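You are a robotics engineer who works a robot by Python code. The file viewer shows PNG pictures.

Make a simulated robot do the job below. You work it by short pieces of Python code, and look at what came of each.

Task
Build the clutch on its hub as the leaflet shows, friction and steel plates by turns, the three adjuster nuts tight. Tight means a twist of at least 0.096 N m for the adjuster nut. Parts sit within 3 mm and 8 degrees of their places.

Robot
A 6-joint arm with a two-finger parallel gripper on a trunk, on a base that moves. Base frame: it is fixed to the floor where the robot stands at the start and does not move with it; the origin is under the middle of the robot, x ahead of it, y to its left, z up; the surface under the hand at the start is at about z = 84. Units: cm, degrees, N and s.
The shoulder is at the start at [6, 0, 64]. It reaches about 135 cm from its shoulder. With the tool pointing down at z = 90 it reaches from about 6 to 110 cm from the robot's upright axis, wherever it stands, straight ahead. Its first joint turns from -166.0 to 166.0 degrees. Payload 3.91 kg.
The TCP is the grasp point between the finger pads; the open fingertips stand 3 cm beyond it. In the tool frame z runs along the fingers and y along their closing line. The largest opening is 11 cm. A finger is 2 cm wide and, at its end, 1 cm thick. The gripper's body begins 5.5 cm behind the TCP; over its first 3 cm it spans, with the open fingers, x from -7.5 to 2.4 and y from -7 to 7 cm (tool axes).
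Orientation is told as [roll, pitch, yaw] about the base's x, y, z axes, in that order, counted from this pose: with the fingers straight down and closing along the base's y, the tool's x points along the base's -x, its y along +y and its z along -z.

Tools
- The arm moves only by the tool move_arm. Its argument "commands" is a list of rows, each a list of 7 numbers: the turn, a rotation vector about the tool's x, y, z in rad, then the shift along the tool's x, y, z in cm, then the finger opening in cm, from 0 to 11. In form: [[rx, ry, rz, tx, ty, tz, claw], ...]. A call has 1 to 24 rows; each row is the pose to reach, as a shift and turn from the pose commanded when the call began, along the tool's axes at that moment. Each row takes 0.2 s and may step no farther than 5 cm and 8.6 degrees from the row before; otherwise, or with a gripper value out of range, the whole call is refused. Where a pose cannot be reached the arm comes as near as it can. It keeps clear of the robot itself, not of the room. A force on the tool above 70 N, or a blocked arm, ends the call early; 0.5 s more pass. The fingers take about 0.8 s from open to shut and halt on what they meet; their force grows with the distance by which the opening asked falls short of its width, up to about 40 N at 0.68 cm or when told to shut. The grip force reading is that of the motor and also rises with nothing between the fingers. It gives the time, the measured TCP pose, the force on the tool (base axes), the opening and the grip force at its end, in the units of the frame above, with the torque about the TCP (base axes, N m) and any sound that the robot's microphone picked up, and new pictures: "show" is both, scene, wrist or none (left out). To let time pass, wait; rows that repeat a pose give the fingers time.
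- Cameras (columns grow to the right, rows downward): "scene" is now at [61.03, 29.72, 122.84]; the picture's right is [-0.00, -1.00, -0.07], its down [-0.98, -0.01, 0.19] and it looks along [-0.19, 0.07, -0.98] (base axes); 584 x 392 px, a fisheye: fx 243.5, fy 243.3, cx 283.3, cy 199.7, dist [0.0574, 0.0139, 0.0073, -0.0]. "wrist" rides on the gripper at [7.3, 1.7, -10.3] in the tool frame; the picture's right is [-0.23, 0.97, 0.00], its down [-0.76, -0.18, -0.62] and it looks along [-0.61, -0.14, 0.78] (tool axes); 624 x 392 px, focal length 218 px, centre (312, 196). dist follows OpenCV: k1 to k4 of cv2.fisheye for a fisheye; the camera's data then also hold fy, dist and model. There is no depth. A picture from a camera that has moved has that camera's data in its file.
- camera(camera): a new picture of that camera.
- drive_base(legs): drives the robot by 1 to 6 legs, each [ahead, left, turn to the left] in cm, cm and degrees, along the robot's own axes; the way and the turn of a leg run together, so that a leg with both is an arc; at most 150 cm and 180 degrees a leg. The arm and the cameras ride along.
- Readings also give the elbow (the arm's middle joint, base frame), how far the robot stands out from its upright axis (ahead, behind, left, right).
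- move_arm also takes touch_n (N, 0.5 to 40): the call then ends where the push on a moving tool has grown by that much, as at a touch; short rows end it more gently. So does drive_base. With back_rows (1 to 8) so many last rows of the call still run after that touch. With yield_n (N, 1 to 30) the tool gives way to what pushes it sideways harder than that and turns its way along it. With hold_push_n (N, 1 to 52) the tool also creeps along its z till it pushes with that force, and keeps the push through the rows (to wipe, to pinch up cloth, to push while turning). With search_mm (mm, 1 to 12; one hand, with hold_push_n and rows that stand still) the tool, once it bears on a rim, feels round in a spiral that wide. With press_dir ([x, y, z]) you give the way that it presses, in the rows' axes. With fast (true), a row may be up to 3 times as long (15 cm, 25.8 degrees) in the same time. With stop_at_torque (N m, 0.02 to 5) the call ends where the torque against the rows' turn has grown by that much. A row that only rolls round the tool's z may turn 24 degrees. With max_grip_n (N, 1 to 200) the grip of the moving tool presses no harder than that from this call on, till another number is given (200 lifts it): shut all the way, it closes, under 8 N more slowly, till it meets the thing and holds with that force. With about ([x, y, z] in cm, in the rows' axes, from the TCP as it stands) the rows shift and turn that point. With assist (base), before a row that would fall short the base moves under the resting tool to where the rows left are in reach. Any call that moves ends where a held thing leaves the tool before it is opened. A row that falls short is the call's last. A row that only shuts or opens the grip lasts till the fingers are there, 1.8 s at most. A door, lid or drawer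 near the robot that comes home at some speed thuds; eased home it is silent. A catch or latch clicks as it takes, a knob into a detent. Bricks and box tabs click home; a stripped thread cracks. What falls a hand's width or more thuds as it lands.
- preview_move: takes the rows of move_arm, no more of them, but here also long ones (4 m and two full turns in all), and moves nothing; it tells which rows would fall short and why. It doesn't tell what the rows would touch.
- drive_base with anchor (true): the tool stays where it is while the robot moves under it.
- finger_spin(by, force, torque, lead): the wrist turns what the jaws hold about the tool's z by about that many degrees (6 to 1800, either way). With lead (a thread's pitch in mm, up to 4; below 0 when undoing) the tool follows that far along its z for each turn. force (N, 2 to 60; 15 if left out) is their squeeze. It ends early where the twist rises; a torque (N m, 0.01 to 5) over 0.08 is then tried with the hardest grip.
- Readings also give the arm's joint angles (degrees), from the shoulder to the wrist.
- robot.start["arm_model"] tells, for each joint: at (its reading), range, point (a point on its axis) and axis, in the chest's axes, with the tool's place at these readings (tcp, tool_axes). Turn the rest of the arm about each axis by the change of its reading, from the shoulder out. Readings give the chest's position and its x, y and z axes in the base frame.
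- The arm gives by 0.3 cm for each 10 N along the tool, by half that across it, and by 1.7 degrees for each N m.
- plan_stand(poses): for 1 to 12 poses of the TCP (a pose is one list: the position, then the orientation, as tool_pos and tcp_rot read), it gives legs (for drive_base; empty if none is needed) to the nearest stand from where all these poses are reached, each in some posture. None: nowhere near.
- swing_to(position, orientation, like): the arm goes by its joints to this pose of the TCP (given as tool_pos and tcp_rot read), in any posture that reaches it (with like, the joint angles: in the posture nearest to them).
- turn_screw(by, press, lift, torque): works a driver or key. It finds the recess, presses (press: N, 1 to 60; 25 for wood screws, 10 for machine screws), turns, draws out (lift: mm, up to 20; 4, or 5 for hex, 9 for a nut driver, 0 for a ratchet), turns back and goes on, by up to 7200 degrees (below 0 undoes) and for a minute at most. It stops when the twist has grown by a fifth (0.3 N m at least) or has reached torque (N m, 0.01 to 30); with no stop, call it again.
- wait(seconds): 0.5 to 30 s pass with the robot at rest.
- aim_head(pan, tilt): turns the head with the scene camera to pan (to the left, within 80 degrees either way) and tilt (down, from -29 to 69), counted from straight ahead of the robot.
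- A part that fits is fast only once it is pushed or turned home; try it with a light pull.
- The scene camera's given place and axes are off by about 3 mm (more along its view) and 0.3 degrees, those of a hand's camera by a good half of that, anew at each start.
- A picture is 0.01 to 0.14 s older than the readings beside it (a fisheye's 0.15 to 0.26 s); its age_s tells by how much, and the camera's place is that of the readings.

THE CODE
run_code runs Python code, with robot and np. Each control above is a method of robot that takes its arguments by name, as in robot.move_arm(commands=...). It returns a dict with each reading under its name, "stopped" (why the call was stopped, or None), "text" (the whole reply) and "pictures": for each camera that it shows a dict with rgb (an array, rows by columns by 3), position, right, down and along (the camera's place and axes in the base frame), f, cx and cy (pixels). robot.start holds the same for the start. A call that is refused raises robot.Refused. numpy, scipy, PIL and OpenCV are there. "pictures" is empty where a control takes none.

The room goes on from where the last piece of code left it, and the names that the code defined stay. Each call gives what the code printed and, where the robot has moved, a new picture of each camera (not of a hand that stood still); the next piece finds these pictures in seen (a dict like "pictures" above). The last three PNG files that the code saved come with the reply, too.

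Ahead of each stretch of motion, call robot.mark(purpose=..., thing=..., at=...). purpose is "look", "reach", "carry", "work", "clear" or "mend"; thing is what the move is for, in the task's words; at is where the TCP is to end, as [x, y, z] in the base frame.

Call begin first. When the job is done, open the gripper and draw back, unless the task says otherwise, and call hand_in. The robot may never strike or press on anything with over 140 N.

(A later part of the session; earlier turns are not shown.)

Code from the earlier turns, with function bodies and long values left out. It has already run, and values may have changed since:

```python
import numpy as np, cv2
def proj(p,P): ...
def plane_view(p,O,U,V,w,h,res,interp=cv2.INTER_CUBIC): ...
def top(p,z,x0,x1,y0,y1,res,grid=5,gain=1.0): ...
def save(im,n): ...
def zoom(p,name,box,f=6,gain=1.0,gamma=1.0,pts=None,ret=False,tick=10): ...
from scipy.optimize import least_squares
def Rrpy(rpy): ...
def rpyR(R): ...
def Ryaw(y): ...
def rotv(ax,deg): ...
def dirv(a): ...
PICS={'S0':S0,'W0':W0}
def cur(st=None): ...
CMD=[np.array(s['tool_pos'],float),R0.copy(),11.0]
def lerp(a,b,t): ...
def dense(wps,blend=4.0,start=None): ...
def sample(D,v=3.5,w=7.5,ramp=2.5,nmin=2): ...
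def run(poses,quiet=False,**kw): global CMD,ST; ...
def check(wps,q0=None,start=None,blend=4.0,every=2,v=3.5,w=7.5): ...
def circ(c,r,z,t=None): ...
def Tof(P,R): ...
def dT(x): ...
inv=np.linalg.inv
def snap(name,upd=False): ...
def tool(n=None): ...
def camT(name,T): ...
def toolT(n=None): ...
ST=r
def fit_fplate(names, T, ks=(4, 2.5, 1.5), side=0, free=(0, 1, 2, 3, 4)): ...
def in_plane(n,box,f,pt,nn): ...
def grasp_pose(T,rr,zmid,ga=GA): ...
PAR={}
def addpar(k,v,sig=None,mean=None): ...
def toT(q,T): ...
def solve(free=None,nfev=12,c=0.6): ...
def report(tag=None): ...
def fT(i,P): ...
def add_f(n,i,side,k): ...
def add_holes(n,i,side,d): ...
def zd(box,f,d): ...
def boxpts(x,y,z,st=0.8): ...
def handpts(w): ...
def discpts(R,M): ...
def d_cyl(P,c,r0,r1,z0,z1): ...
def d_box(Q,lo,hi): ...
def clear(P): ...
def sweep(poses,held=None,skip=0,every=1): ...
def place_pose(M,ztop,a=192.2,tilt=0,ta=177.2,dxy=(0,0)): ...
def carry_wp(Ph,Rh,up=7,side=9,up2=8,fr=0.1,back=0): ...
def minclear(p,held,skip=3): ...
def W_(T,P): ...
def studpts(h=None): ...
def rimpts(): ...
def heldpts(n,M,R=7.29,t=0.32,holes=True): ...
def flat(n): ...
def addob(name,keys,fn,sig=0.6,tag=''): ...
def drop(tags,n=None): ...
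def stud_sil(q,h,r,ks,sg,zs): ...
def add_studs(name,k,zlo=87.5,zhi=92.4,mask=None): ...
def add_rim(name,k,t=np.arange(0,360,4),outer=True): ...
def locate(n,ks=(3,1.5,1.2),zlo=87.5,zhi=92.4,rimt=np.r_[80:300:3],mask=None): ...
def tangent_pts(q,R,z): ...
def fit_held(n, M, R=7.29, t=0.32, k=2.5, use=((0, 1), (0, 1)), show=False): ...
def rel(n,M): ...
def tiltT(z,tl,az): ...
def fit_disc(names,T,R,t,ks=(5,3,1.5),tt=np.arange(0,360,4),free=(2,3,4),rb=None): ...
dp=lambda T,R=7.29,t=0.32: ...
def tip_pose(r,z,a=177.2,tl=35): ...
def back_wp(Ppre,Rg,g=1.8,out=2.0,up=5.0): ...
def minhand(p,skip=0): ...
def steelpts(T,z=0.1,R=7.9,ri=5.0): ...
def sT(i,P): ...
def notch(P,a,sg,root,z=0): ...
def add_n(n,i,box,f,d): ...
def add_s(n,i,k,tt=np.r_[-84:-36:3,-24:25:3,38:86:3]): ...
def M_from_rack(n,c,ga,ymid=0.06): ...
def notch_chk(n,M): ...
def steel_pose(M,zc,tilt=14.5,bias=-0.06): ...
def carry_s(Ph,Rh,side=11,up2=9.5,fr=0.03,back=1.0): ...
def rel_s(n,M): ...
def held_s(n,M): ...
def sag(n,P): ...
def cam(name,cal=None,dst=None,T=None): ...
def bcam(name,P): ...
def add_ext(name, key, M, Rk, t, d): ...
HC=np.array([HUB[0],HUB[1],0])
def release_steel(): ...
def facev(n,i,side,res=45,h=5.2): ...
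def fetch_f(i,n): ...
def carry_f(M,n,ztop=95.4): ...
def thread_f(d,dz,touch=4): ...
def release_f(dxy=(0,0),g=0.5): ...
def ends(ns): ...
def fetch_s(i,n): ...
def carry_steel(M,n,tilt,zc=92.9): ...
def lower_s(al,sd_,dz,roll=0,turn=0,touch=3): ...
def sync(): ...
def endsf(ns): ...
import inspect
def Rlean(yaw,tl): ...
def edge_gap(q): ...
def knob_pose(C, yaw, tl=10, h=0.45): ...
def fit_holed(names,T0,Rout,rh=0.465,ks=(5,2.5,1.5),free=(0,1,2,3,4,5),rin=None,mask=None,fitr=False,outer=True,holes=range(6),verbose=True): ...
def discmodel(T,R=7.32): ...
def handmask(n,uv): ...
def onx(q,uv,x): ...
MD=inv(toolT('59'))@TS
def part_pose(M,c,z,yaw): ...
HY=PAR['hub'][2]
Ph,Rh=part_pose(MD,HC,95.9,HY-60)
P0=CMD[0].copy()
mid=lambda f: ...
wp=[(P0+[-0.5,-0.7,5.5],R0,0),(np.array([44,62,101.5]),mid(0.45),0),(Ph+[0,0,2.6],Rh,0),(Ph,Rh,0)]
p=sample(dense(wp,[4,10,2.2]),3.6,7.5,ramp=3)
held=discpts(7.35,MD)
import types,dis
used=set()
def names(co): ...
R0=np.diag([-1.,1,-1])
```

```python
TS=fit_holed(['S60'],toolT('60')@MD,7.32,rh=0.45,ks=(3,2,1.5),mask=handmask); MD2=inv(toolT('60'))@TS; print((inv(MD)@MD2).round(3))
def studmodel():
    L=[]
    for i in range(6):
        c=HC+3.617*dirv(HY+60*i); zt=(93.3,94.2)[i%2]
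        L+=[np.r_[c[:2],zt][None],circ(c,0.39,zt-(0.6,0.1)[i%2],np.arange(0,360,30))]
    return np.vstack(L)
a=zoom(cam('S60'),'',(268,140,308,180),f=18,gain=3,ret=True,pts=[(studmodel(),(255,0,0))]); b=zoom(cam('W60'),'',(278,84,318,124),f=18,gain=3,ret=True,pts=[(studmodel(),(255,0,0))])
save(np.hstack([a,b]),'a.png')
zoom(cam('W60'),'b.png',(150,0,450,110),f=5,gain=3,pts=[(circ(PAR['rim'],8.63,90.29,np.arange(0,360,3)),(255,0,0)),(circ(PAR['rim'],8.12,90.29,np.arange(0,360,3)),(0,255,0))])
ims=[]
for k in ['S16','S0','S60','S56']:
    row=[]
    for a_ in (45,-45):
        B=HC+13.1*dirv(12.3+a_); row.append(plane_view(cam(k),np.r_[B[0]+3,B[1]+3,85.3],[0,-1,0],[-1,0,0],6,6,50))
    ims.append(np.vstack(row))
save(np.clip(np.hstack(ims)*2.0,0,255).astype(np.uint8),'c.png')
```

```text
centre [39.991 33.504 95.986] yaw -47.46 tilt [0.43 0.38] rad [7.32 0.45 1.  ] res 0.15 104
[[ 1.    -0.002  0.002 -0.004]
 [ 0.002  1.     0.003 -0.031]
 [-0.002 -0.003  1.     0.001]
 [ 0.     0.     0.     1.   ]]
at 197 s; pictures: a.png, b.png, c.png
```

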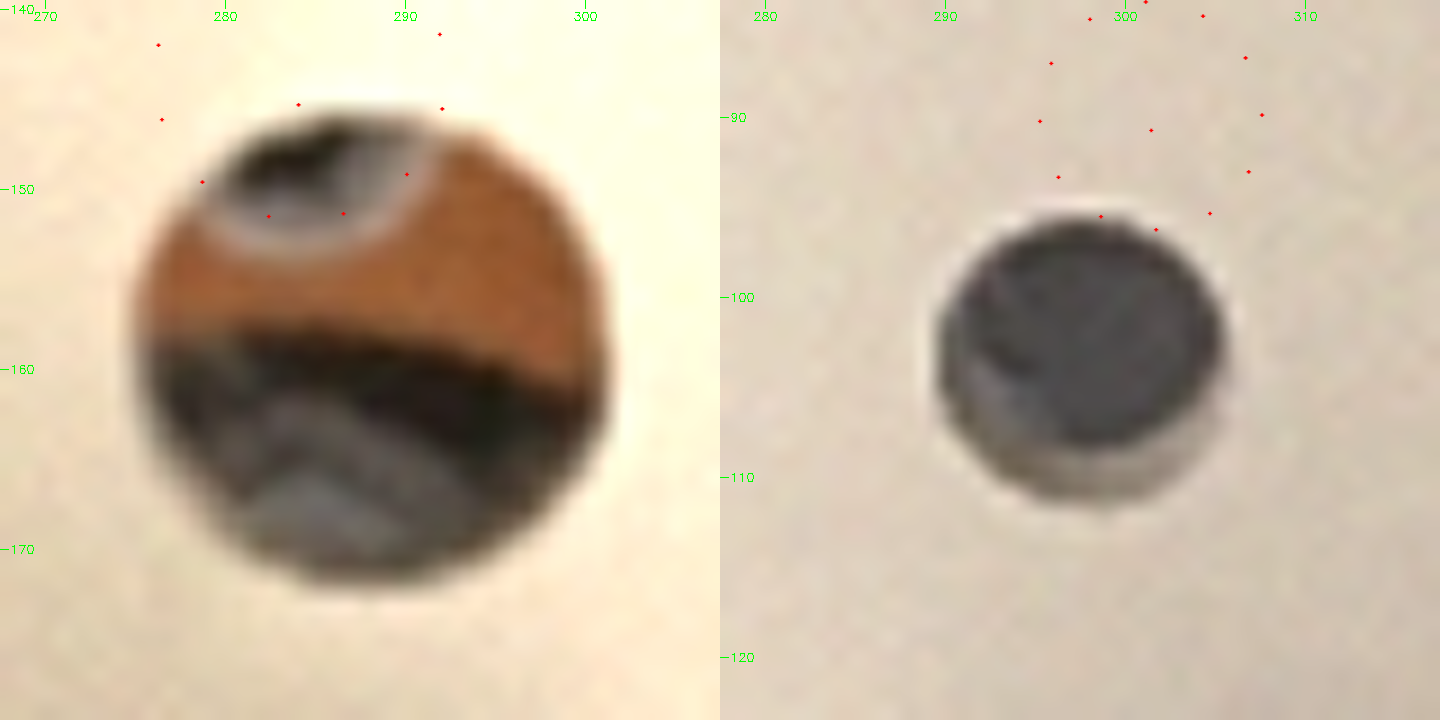

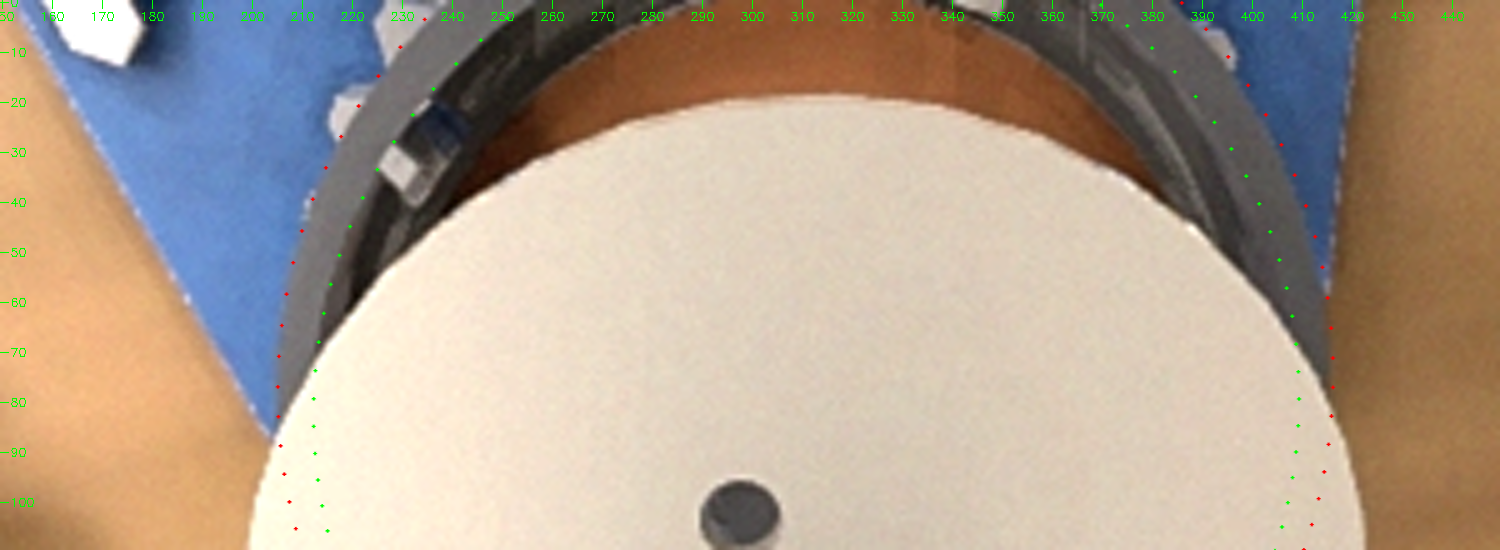

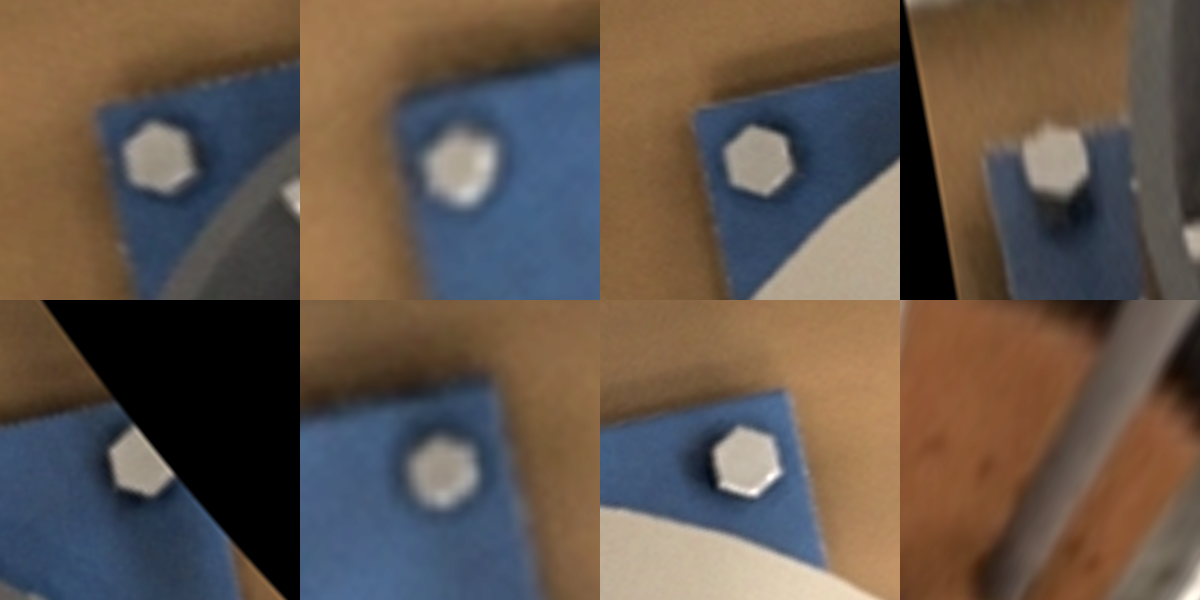

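```python
MD=MD2; sync()
ps=[part_pose(MD,HC,z,HY-60)+(0,) for z in (95.6,95.25,95.0,94.8,94.6,94.4,94.15,93.9,93.65,93.4,93.1,92.7,92.3,91.8,91.3,90.8,90.3,89.9,89.6)]
r=run(ps,touch_n=4); snap('61'); T=toolT('61')@MD; print(T[:3,3]-np.r_[HC[:2],0],np.degrees(T[:2,2]))
```

```text
sync [-0.05 -0.16  0.09] [-0.33  0.21  0.03]
t 198.7 pos [39.99, 33.67, 98.05] rot [0.6, -10.6, 12.1] F [-0.1, -0.1, -2.5] T [0.0, -0.01, -0.01] w 1.91 gf 40.2 q [-47.2, -14.4, 0.0, 113.8, -5.8, 71.7, 36.4] STOP stopped in row 7: the force on the tool changed by as much as was asked; the commanded pose now lies on the row's line, as far along as the tool got
  >> joints allow a turn about the tool's z of: [130.0, -200.0]
  >> stopped in row 7: the force on the tool changed by as much as was asked; the commanded pose now lies on the row's line, as far along as the tool got
[1.38051411e-01 8.11959378e-02 9.47063127e+01] [ 0.03227061 -0.19986677]
at 199 s; pictures: scene, wrist
```

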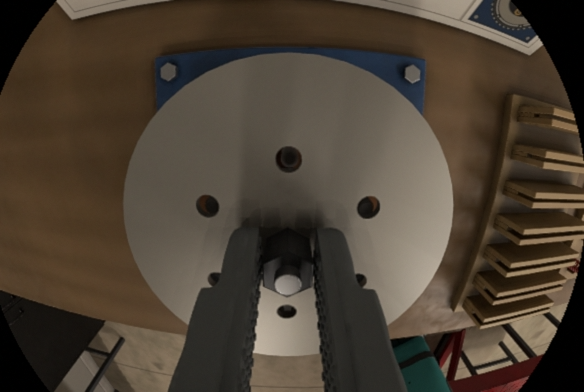

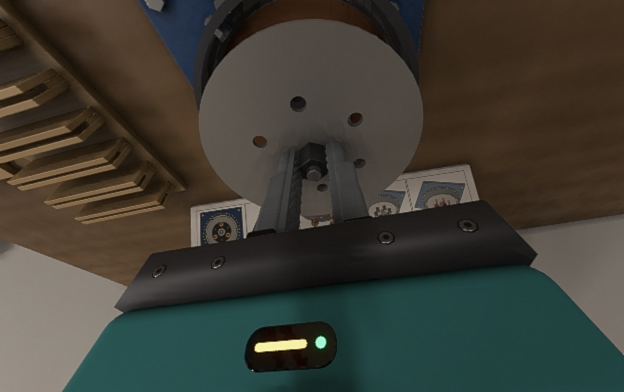

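```python
def holeviews(n,T,f=9,r=22,cams='SW'):
    rows=[]
    for cn in cams:
        c=cam(cn+n); row=[]
        for i in range(6):
            X=(T@np.r_[3.6*dirv(60*i),1])[:3]; u=np.clip(proj(c,X).round().astype(int),r,[c['rgb'].shape[1]-r,392-r])
            row.append(zoom(c,'',(u[0]-r,u[1]-r,u[0]+r,u[1]+r),f=f,gain=3,ret=True,pts=[(studmodel(),(255,0,0))],tick=0))
        rows.append(row)
    return rows
T=toolT('61')@MD; rows=holeviews('61',T,f=10,r=20)
save(np.vstack([np.hstack([r[i] for i in (0,1,2,4)]) for r in rows]),'a.png')
def boltfit(k,a_,z=85.3,ret=False):
    B=HC+13.1*dirv(12.3+a_); res=40; im=plane_view(cam(k),np.r_[B[0]+1.6,B[1]+1.6,z],[0,-1,0],[-1,0,0],3.2,3.2,res).astype(float)
    ch=im[...,0]; m=(ch>0.5*(np.median(ch[56:80,56:80])+np.percentile(ch,20))).astype(np.uint8)
    m=cv2.morphologyEx(m,cv2.MORPH_OPEN,np.ones((9,9),np.uint8)); n_,lab=cv2.connectedComponents(m); mm=lab==lab[68,66]
    v,u=np.nonzero(mm); return np.r_[B[0]+1.6-v.mean()/res,B[1]+1.6-u.mean()/res,mm.sum()/res**2].round(3)
for k in ['S16','S0','S60','S61']: print(k,boltfit(k,45),boltfit(k,-45))
```

```text
S16 [46.998 44.563  1.408] [50.813 26.861  1.13 ]
S0 [46.799 44.49   1.531] [50.644 26.761  1.412]
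S60 [46.946 44.561  1.348] [50.862 26.682  1.367]
S61 [46.949 44.578  1.376] [50.853 26.617  1.372]
at 199 s; pictures: a.png
```

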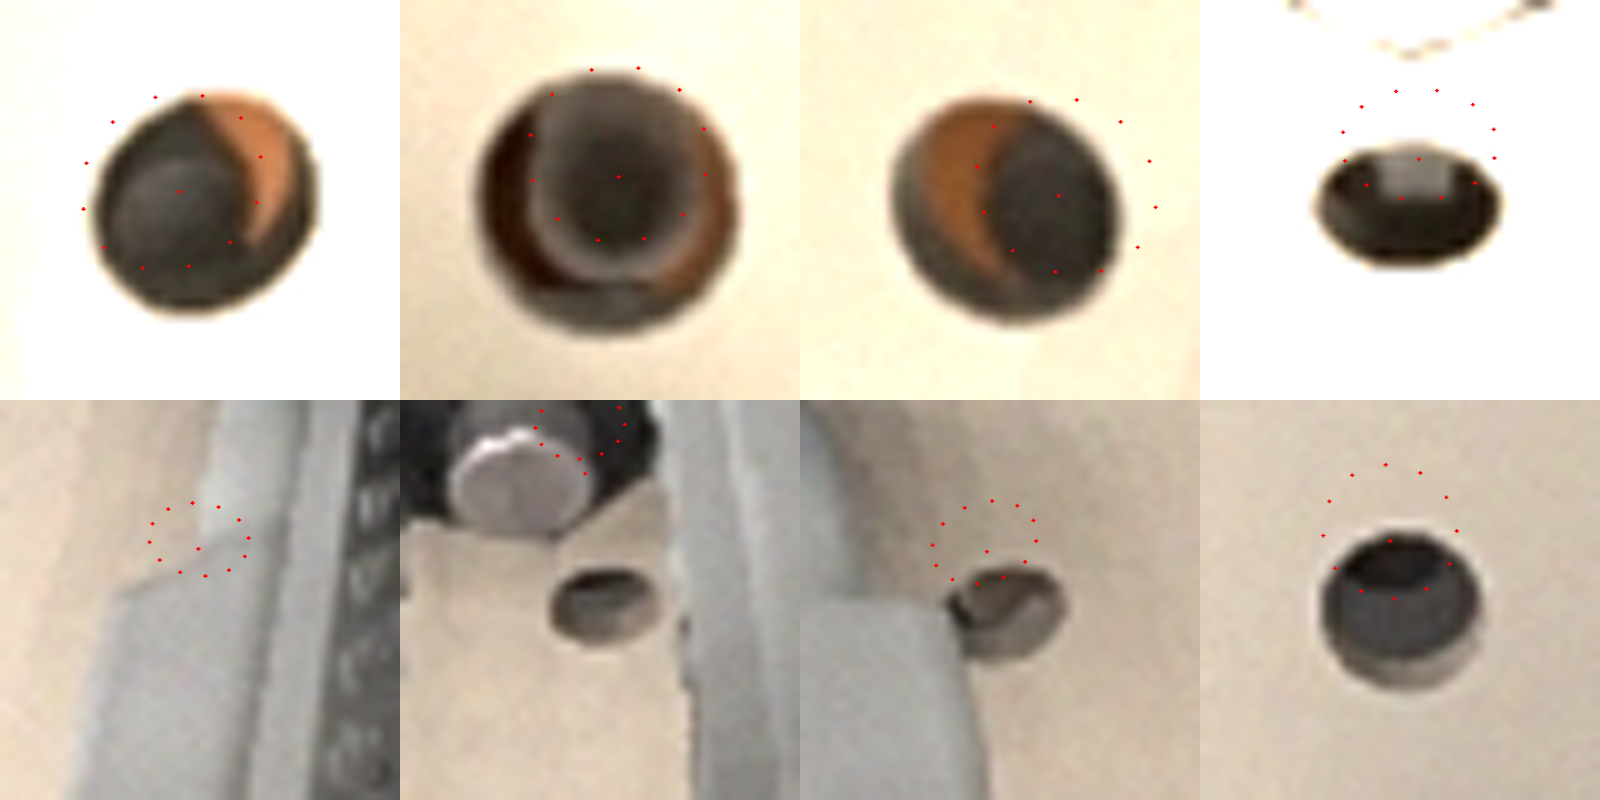

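```python
sync(); 
def lower(d,zs,touch=4,g=0,**kw): return run([(CMD[0]+np.r_[d,-z],CMD[1],g) for z in zs],touch_n=touch,**kw)
r=lower([-0.16,-0.085],(-0.05,0.0,0.15,0.35,0.6,0.85,1.1,1.35,1.6,1.9,2.3,2.8,3.3,3.8,4.3,4.8,5.15,5.4,5.6),touch=5); snap('62'); T=toolT('62')@MD; print((T[:3,3]-np.r_[HC[:2],0]).round(3),np.degrees(T[:2,2]))
```

```text
sync [ 0.02 -0.   -0.05] [-0.06  0.1  -0.01]
t 203.2 pos [39.89, 33.6, 92.67] rot [0.5, -10.6, 12.1] F [-0.1, -0.7, -2.1] T [-0.04, -0.04, 0.0] w 1.91 gf 39.6 q [-47.3, -13.9, 0.0, 118.8, -6.2, 66.3, 37.2] STOP stopped in row 19: the force on the tool changed by as much as was asked; the commanded pose now lies on the row's line, as far along as the tool got
  >> joints allow a turn about the tool's z of: [130.0, -210.0]
  >> stopped in row 19: the force on the tool changed by as much as was asked; the commanded pose now lies on the row's line, as far along as the tool got
[-4.3000e-02  3.5000e-02  8.9403e+01] [ 0.01527568 -0.10298266]
at 203 s; pictures: scene, wrist
```

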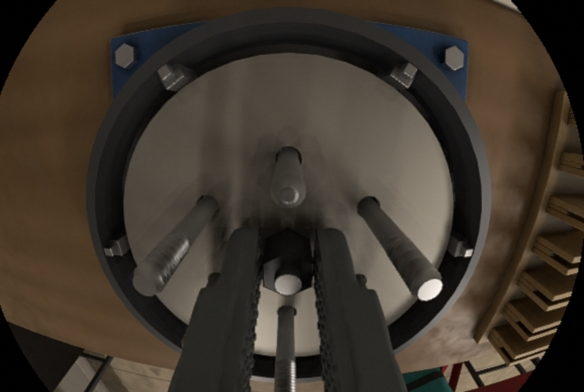

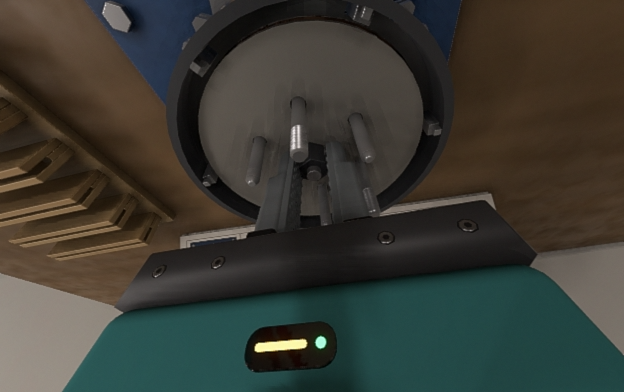

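```python
for k in PICS:
    p=cam(k); X=np.array([43,-11,86.])
    u=proj(p,X); d=np.linalg.norm(np.array(p['position'])-X); h,w=p['rgb'].shape[:2]
    if np.dot(X-p['position'],p['along'])>0 and 0<u[0]<w and 0<u[1]<h and d<45: print(k,u.round(0).tolist(),round(d,1),np.array(p['position']).round(0))
a=zoom(cam('S4'),'',(455,100,584,285),f=5,gain=1.8,ret=True); b=zoom(cam('S2'),'',(455,100,584,285),f=5,gain=1.8,ret=True)
save(np.hstack([a,b]),'a.png')
save(np.vstack([np.hstack([PICS[k]['rgb'] for k in row]) for row in (['W1','W4'],['W17','W51'])]),'b.png')
```

```text
S1 [548.0, 210.0] 31.4 [ 69. -10. 104.]
W1 [148.0, 186.0] 38.0 [ 67.   6. 110.]
W2 [77.0, 258.0] 32.0 [67.  6. 99.]
W3 [80.0, 259.0] 32.1 [67.  6. 99.]
S4 [540.0, 208.0] 30.3 [ 67. -10. 104.]
W4 [157.0, 185.0] 37.1 [ 65.   6. 110.]
W5 [83.0, 245.0] 29.4 [64.  5. 99.]
W6 [85.0, 239.0] 29.5 [64.  5. 99.]
W7 [98.0, 226.0] 30.2 [ 64.   5. 101.]
S9 [545.0, 309.0] 35.5 [77. -4. 95.]
S10 [566.0, 339.0] 34.6 [77. -5. 91.]
S11 [557.0, 326.0] 34.9 [77. -5. 93.]
S12 [557.0, 326.0] 34.9 [77. -5. 93.]
W17 [340.0, 193.0] 39.6 [ 39.  13. 117.]
S18 [336.0, 231.0] 34.7 [ 30.  14. 107.]
S19 [338.0, 256.0] 32.3 [ 30.  14. 103.]
S26 [227.0, 282.0] 31.8 [ 45.  14. 106.]
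S27 [228.0, 282.0] 31.9 [ 45.  14. 106.]
S32 [311.0, 253.0] 31.6 [ 34.  14. 103.]
S36 [201.0, 278.0] 32.3 [ 48.  14. 106.]
S41 [285.0, 255.0] 31.6 [ 37.  15. 103.]
S46 [177.0, 276.0] 34.0 [ 52.  15. 106.]
S51 [257.0, 255.0] 31.9 [ 41.  16. 103.]
at 203 s; pictures: a.png, b.png
```

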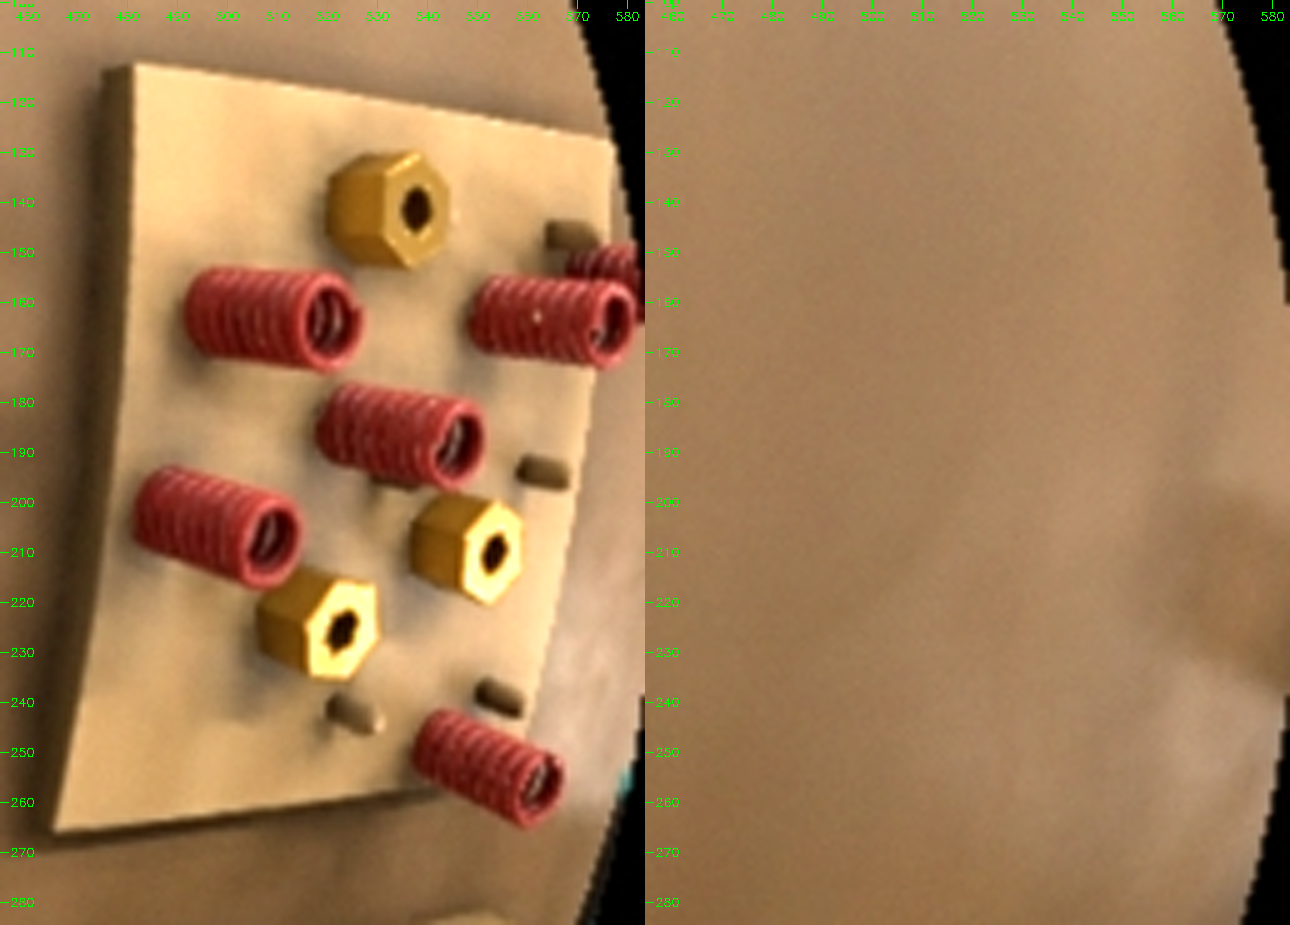

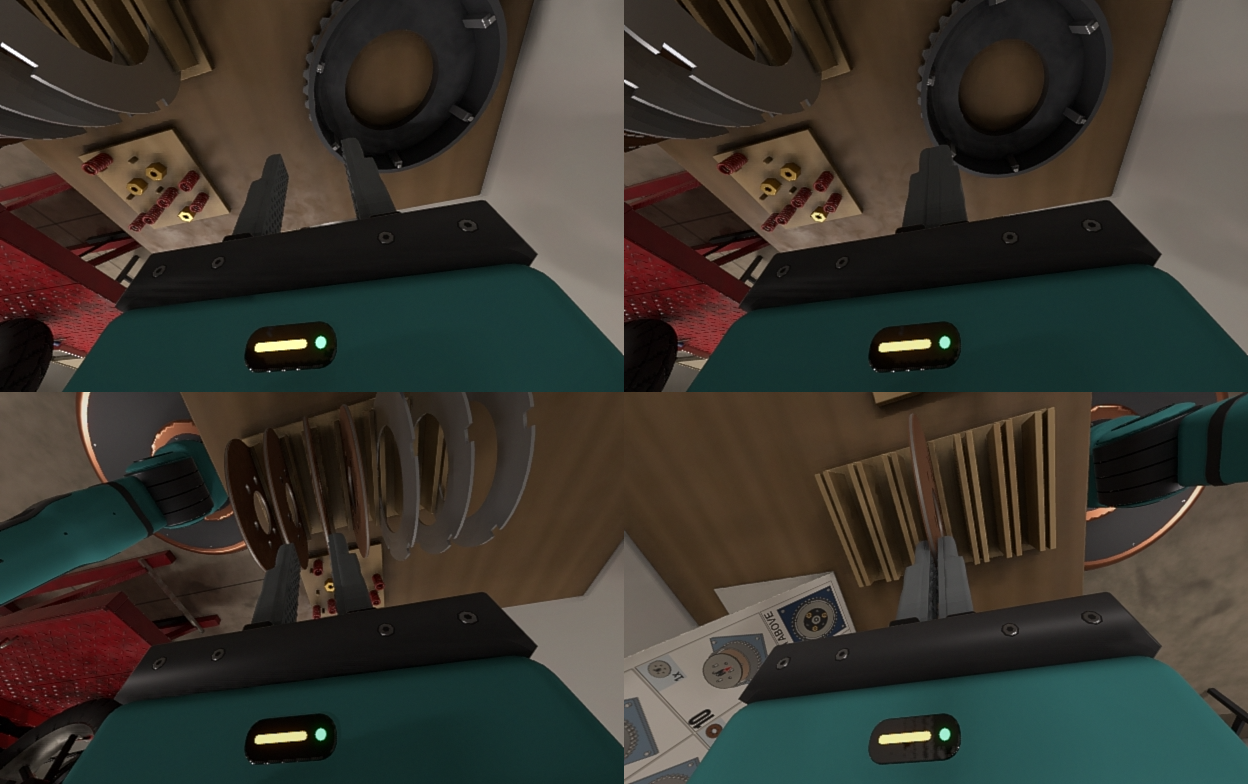

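```python
a=zoom(cam('W4'),'',(80,120,245,250),f=6,gain=2.2,ret=True)
save(a,'a.png')
ims=[top(cam(k),88,32,54,-24,-2,24,grid=2,gain=2) for k in ['S4','W4','S46','S51','S0','S36']]
save(np.vstack([np.hstack(ims[:3]),np.hstack(ims[3:])]),'b.png')
```

```text
at 203 s; pictures: a.png, b.png
```

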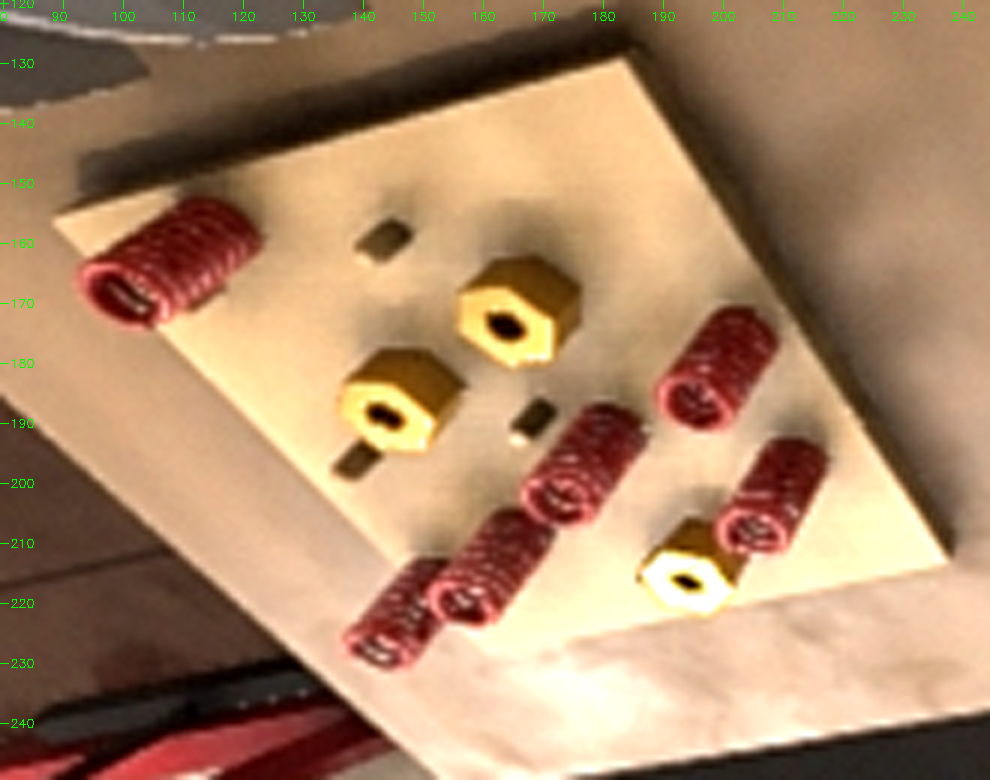

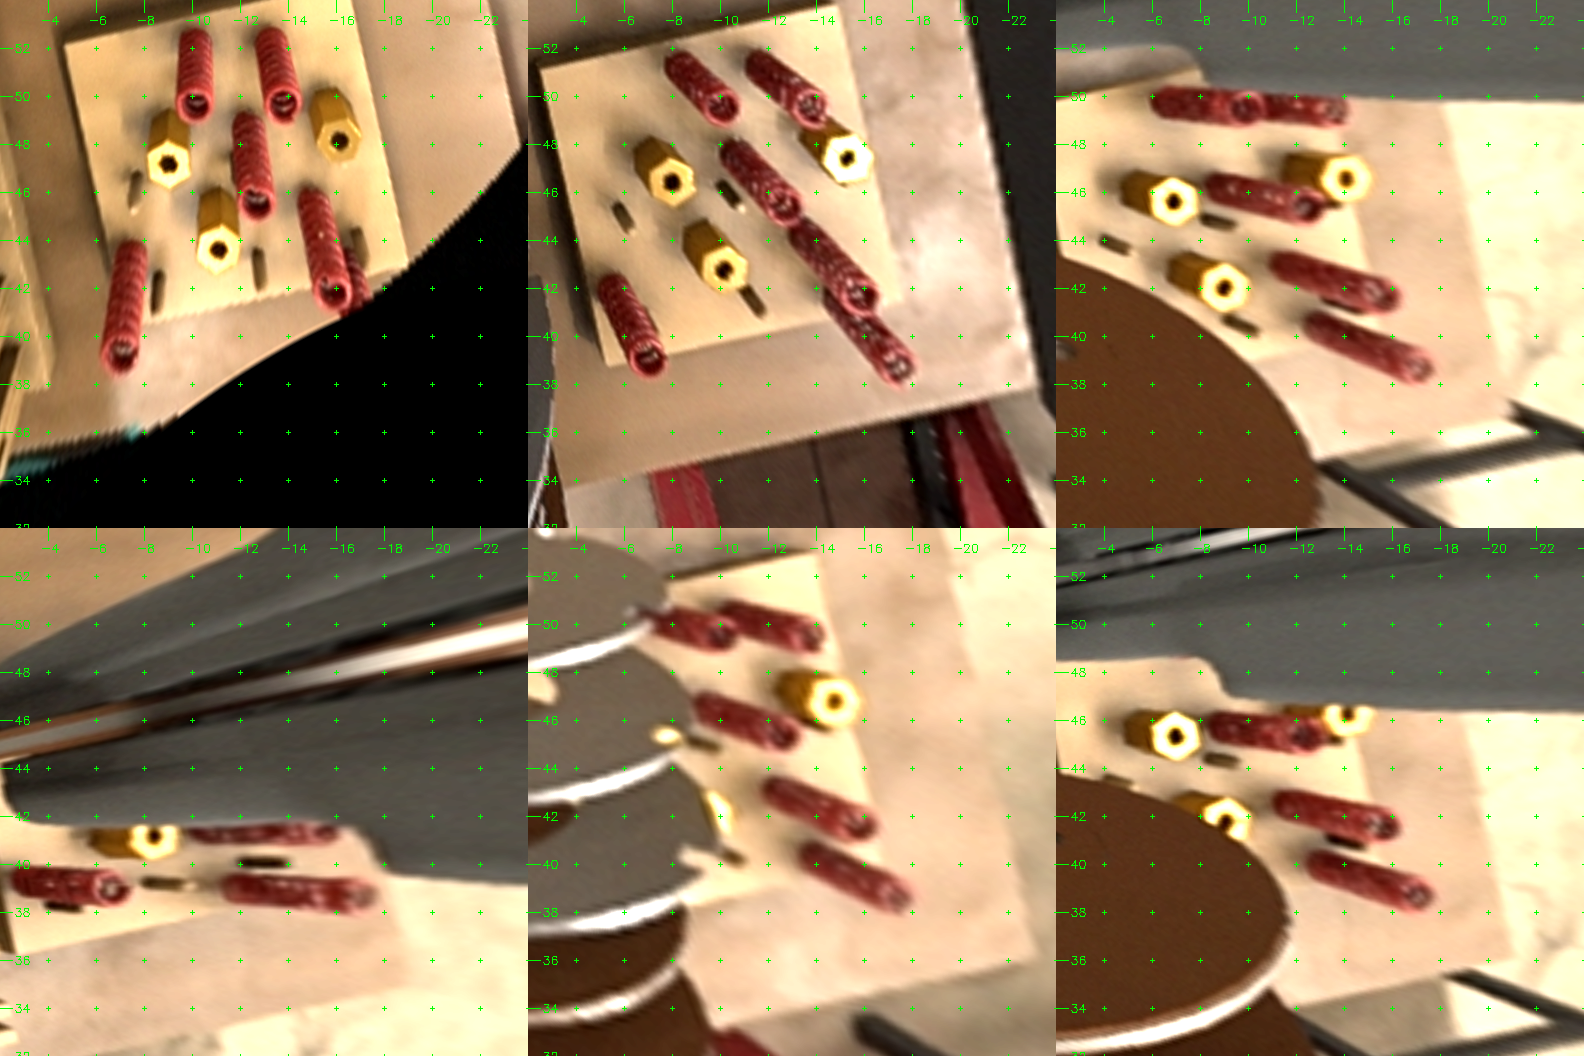

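```python
SP={'A':(49.7,-10.0),'B':(49.6,-13.7),'C':(45.5,-12.6),'D':(41.8,-15.7),'E':(38.8,-17.3),'F':(39.1,-7.0)}
sync(); Pa=CMD[0].copy(); Ra=CMD[1].copy(); YS=12.3; RS=Ryaw(YS)
robot.mark(purpose='clear',thing='release disc',at=(Pa+[0,0,6.5]).round(1).tolist())
run([(Pa+[0,0,-0.05],Ra,2.3),(Pa+[0,0,0.3],Ra,2.3),(Pa+[0,0,1.3],Ra,2.3),(Pa+[0,0,2.9],Ra,2.3),(Pa+[0,0,4.8],Ra,2.3),(Pa+[0,-0.1,6.6],Ra,2.3)],touch_n=None) if False else None
up=[(Pa+[0,0,z],Ra,2.3) for z in (-0.05,0.3,1.3,2.9,4.8)]
Pt=np.r_[SP['F'],95.3]
wp=[(Pa+[0,0,8.2],Ra,2.3),(np.array([39.5,10,99.5]),RS,2.6),(Pt,RS,2.8)]
p=up+sample(dense(wp,[2.2,8],up[-1]),4.0,7.5,ramp=2); print(len(p))
print([ (round(min(clear(handpts(g)@R.T+P).values()),1)) for P,R,g in p[4:]]); print(np.array([x[0] for x in p]).round(1))
```

```text
sync [-0.06  0.03  0.03] [-0.06  0.11  0.06]
18
[np.float64(0.8), np.float64(1.4), np.float64(3.3), np.float64(3.2), np.float64(4.3), np.float64(7.1), np.float64(7.7), np.float64(7.2), np.float64(6.7), np.float64(5.9), np.float64(5.0), np.float64(4.1), np.float64(4.3), np.float64(4.8)]
[[ 39.8  33.6  92.6]
 [ 39.8  33.6  93. ]
 [ 39.8  33.6  94. ]
 [ 39.8  33.6  95.6]
 [ 39.8  33.6  97.5]
 [ 39.8  33.6  98.5]
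 [ 39.8  32.3 100.7]
 [ 39.8  28.3 100.6]
 [ 39.7  24.3 100.3]
 [ 39.6  20.4 100.1]
 [ 39.6  16.4  99.9]
 [ 39.5  12.4  99.5]
 [ 39.5   8.5  98.9]
 [ 39.4   4.6  98.1]
 [ 39.3   0.7  97.2]
 [ 39.2  -3.1  96.3]
 [ 39.1  -6.   95.5]
 [ 39.1  -7.   95.3]]
at 203 s; pictures: none, as the robot has not moved
```

```python
run(p[:7],quiet=True); print(ST['stopped'],ST['wrist_force']); snap('63'); assert not ST['stopped']
robot.mark(purpose='reach',thing='spring',at=[39.1,-7.0,89.8])
run(p[7:]+[p[-1]]); snap('64')
locate('63',zlo=89.6,rimt=np.arange(0,360,4)); TD=fit_holed(['S63'],toolT('62')@MD,7.32,rh=0.45,ks=(4,2,1.5),mask=handmask,holes=[]); save(PICS['S63']['rgb'],'a.png')
```

```text
None [1.0, 0.4, 0.1]
t 208.7 pos [39.0, -7.07, 95.12] rot [0.1, 0.0, 12.0] F [-0.2, 0.4, 0.3] T [0.01, 0.02, 0.02] w 2.8 gf 0.1 q [12.2, -25.2, 0.0, 124.1, 0.1, 81.1, -24.3]  
  >> joints allow a turn about the tool's z of: [190.0, -140.0]
locate 63 [-0.1  -0.05 -0.07 -0.02 -0.03 -0.03] med 0.14 266
centre [40.111 33.698 89.387] yaw -49.11 tilt [-0.04 -0.14] rad [7.32 0.45 1.  ] res 0.09 64
at 209 s; pictures: scene, wrist, a.png
```

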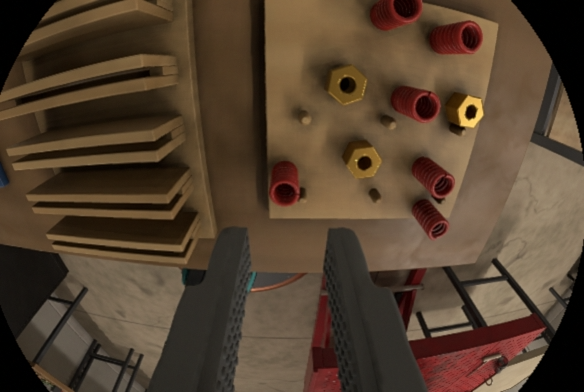

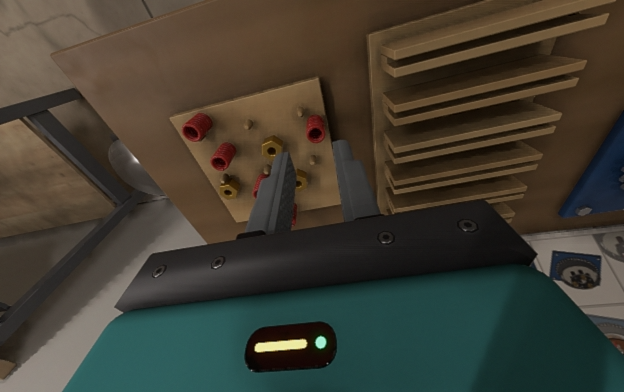

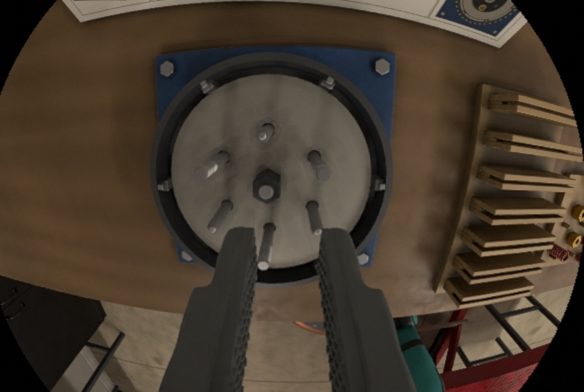

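```python
zoom(cam('S64'),'a.png',(255,0,505,245),f=5,gain=2)
zoom(cam('W64'),'b.png',(165,70,345,230),f=7,gain=2)
```

```text
at 209 s; pictures: a.png, b.png
```

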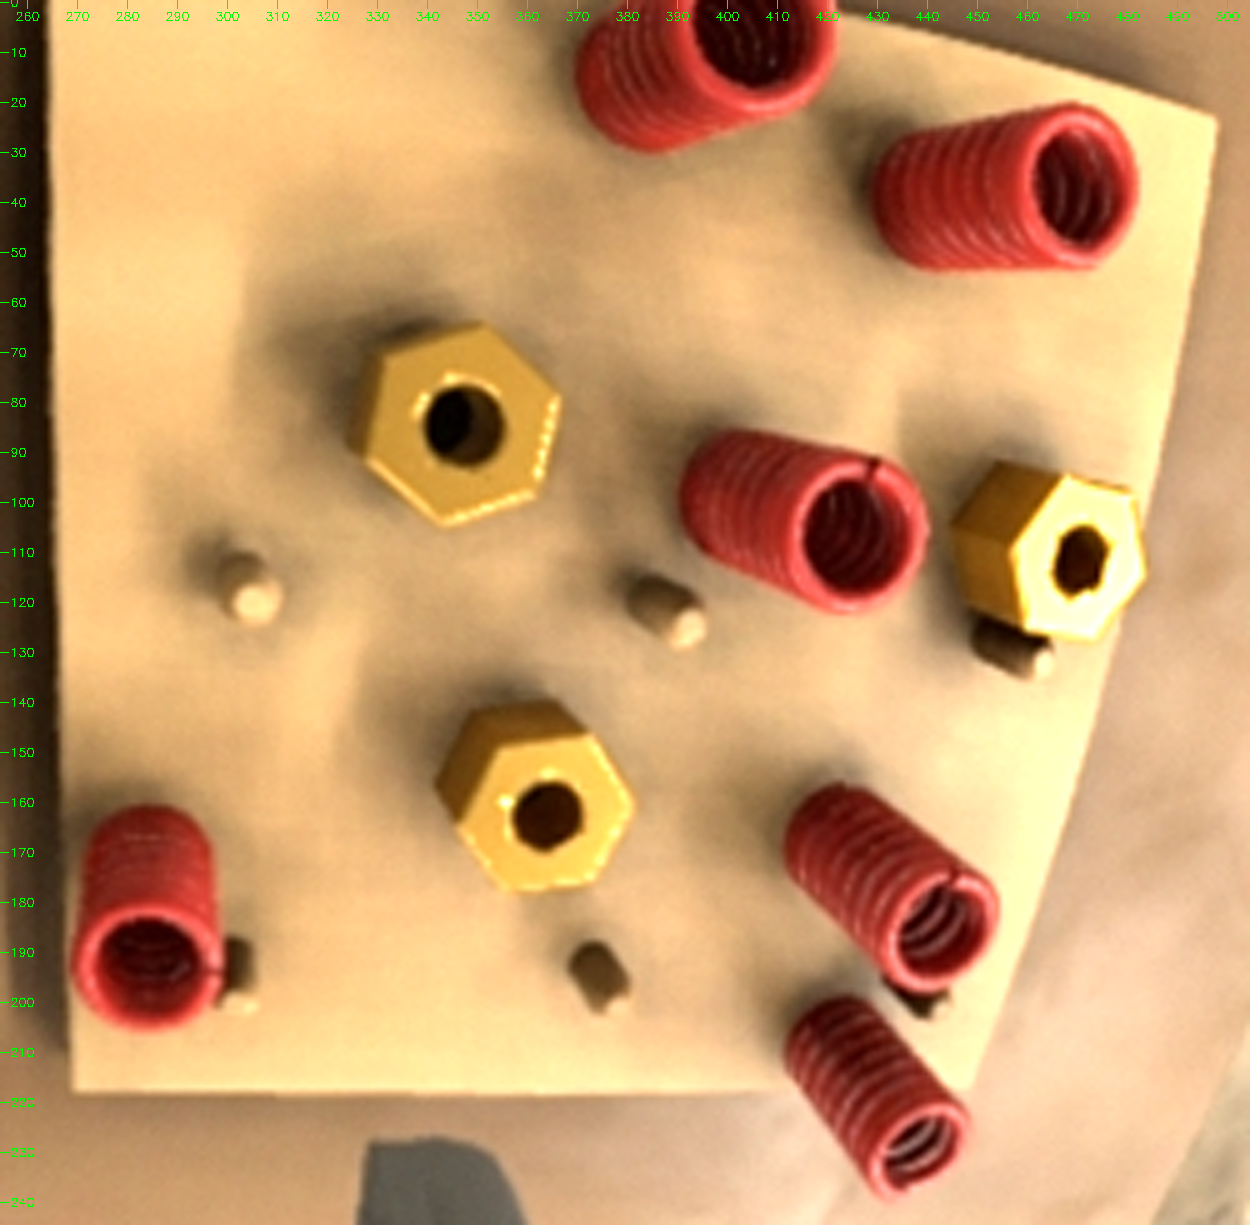

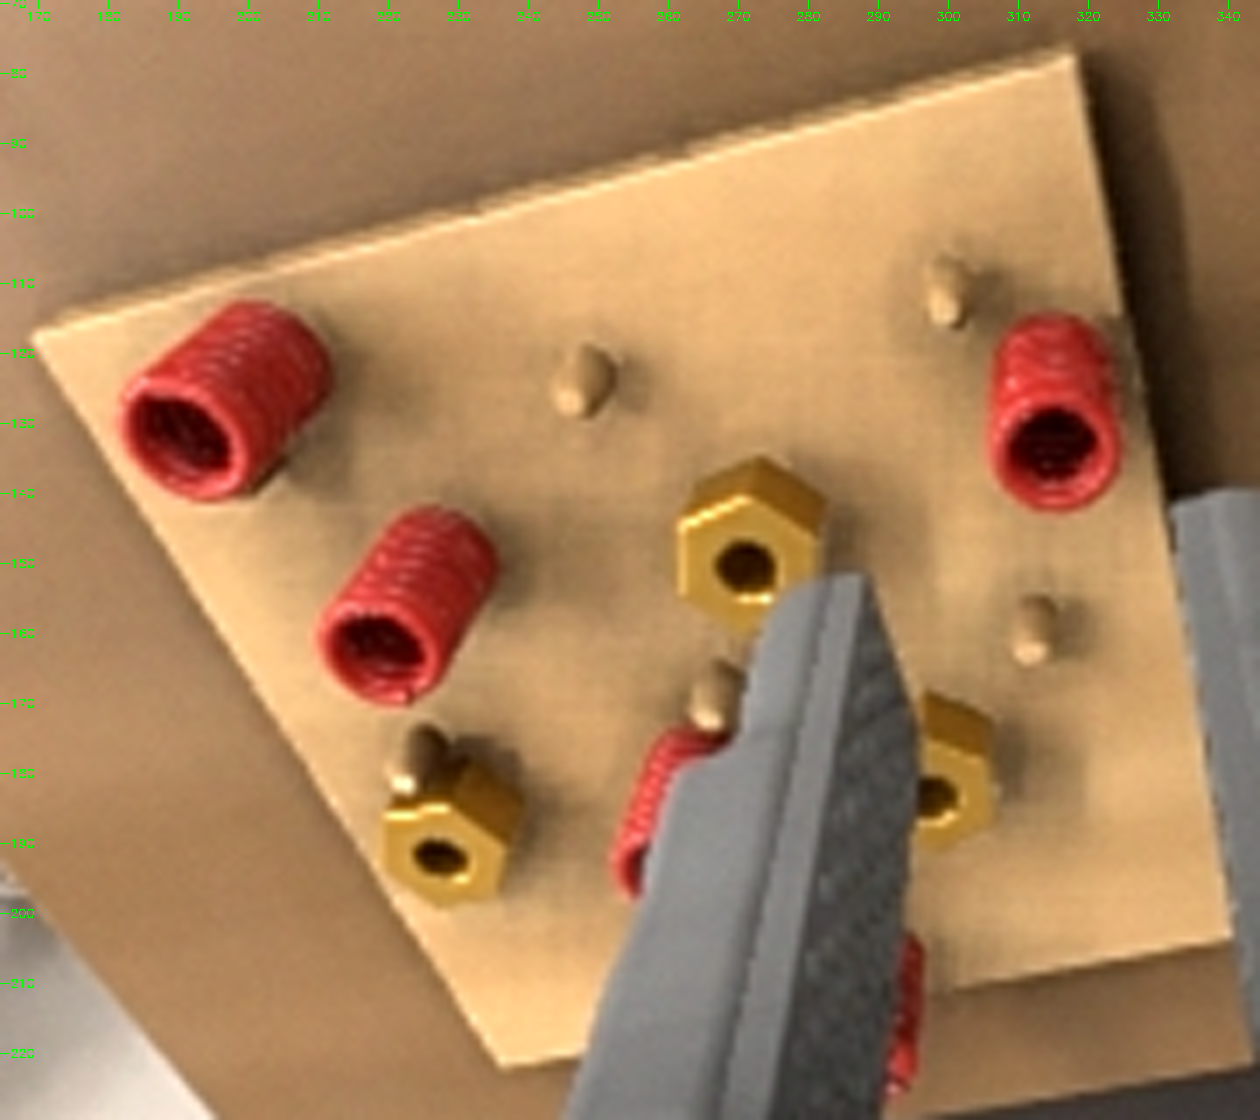

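```python
from scipy.ndimage import map_coordinates
def redness(name):
    im=PICS[name]['rgb'].astype(float); return (im[...,0]-1.0*im[...,1]-1.0*np.maximum(im[...,1]-im[...,2],0))/(im.sum(2)/3+12)
def spring_pts(T,Rr,H,wr=0.12):
    t=np.arange(0,360,7.5); L=[]
    for z,sg in ((wr,-1),(H-wr,1)):
        for a in (0,30,60,90): L.append(circ((0,0),Rr-wr+wr*np.cos(np.radians(a)),z+sg*wr*np.sin(np.radians(a)),t))
    X=np.vstack(L); return X@T[:3,:3].T+T[:3,3]
def hull_obs(name,X,k,field,mask=None,n=48,q=None,minc=0.35):
    q=q or cam(name); uv=proj(q,X); hull=cv2.convexHull(uv.astype(np.float32),returnPoints=False)[:,0]; h=uv[hull]; c=h.mean(0)
    seg=np.roll(h,-1,0)-h; ln=np.linalg.norm(seg,axis=1); cum=np.r_[0,np.cumsum(ln)]; s=np.linspace(0,cum[-1],n,endpoint=False); i=np.searchsorted(cum,s,side='right')-1
    f=(s-cum[i])/ln[i]; P=h[i]+seg[i]*f[:,None]; N=np.stack([seg[i,1],-seg[i,0]],1)/ln[i,None]; N*=np.sign(((P-c)*N).sum(1))[:,None]
    ss=np.arange(-k-2,k+2.01,0.25); xy=P[:,None]+ss[None,:,None]*N[:,None]; pr=map_coordinates(field,[xy[...,1],xy[...,0]],order=1,mode='nearest')
    out=[]
    for j in range(n):
        a,b=pr[j,:6].mean(),pr[j,-6:].mean()
        if a-b<minc or not(3<P[j,0]<field.shape[1]-4 and 3<P[j,1]<388): continue
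        if mask is not None and not mask(name,(P[j]+2*N[j])[None])[0]: continue
        w=np.nonzero(pr[j]>(a+b)/2)[0][-1]
        if w>=len(ss)-1: continue
        o=ss[w]+0.25*(pr[j,w]-(a+b)/2)/(pr[j,w]-pr[j,w+1]); out.append((P[j]+o*N[j],N[j]))
    return (np.array([o[0] for o in out]),np.array([o[1] for o in out])) if len(out)>3 else None
def hull_res(q,X,ob):
    uv=proj(q,X); return (ob[0]*ob[1]).sum(1)-(uv@ob[1].T).max(0)
def fingermask(g):
    def m(name,uv):
        q=camT(name,toolT(name[1:])); ok=np.ones(len(uv),bool)
        for sg in (1,-1):
            for box in (((-1,1),(g/2,g/2+1.05),(-0.1,3)),((-1,1),(g/2,g/2+1.5),(-3.4,0))):
                X=boxpts(box[0],sorted(sg*np.array(box[1])),box[2],1.0); h=cv2.convexHull(proj(q,X).astype(np.float32))
                ok&=np.array([cv2.pointPolygonTest(h,(float(u[0]),float(u[1])),True)<-1.0 for u in uv])
        if name[0]=='W': ok&=uv[:,1]<253-0.142*(uv[:,0]-150)-3
        return ok
    return m
SRAD,SH=0.75,3.0
def fit_spring(names,c,zb=85.0,free='xy',ks=(5,2.5,2),masks=None,verbose=True):
    x=dict(x=c[0],y=c[1],z=zb,r=SRAD,h=SH)
    mk=lambda x: spring_pts(Tof(np.array([x['x'],x['y'],x['z']]),np.eye(3)),x['r'],x['h'])
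    cs={n:cam(n) for n in names}; fl={n:redness(n) for n in names}
    for k in ks:
        ob={n:hull_obs(n,mk(x),k,fl[n],(masks or {}).get(n),q=cs[n]) for n in names}; ob={n:o for n,o in ob.items() if o is not None}
        def f(v): X=mk({**x,**dict(zip(free,v))}); return np.concatenate([hull_res(cs[n],X,o) for n,o in ob.items()])
        r=least_squares(f,[x[a] for a in free],loss='cauchy',f_scale=0.2*k); x.update(zip(free,r.x))
    if verbose: print({a:round(float(x[a]),3) for a in x},'res %.2f'%np.median(abs(r.fun)),{n:len(o[0]) for n,o in ob.items()})
    return x
fm=fingermask(2.8); M64={'S64':fm,'W64':fm}
save(np.clip(np.hstack([redness('S64'),redness('W64')])*128+64,0,255).astype(np.uint8),'a.png')
for k in 'FED':
    fit_spring(['S64','W64'],SP[k],free='xyzrh',masks=M64)
for k in 'FED':
    fit_spring(['S64'],SP[k],masks=M64); fit_spring(['W64'],SP[k],masks=M64)
```

```text
{'x': 38.981, 'y': -6.845, 'z': 85.164, 'r': 0.801, 'h': 2.818} res 0.18 {'S64': 48, 'W64': 48}
{'x': 38.63, 'y': -17.29, 'z': 85.211, 'r': 0.776, 'h': 2.742} res 0.22 {'S64': 48, 'W64': 48}
{'x': 41.558, 'y': -15.773, 'z': 85.135, 'r': 0.779, 'h': 2.832} res 0.21 {'S64': 48, 'W64': 48}
{'x': 38.963, 'y': -6.888, 'z': 85.0, 'r': 0.75, 'h': 3.0} res 0.65 {'S64': 48}
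{'x': 39.007, 'y': -6.827, 'z': 85.0, 'r': 0.75, 'h': 3.0} res 0.17 {'W64': 48}
{'x': 38.576, 'y': -17.391, 'z': 85.0, 'r': 0.75, 'h': 3.0} res 0.40 {'S64': 48}
{'x': 38.652, 'y': -17.32, 'z': 85.0, 'r': 0.75, 'h': 3.0} res 0.56 {'W64': 48}
{'x': 41.546, 'y': -15.802, 'z': 85.0, 'r': 0.75, 'h': 3.0} res 0.41 {'S64': 48}
{'x': 41.598, 'y': -15.801, 'z': 85.0, 'r': 0.75, 'h': 3.0} res 0.21 {'W64': 48}
at 209 s; pictures: a.png
```

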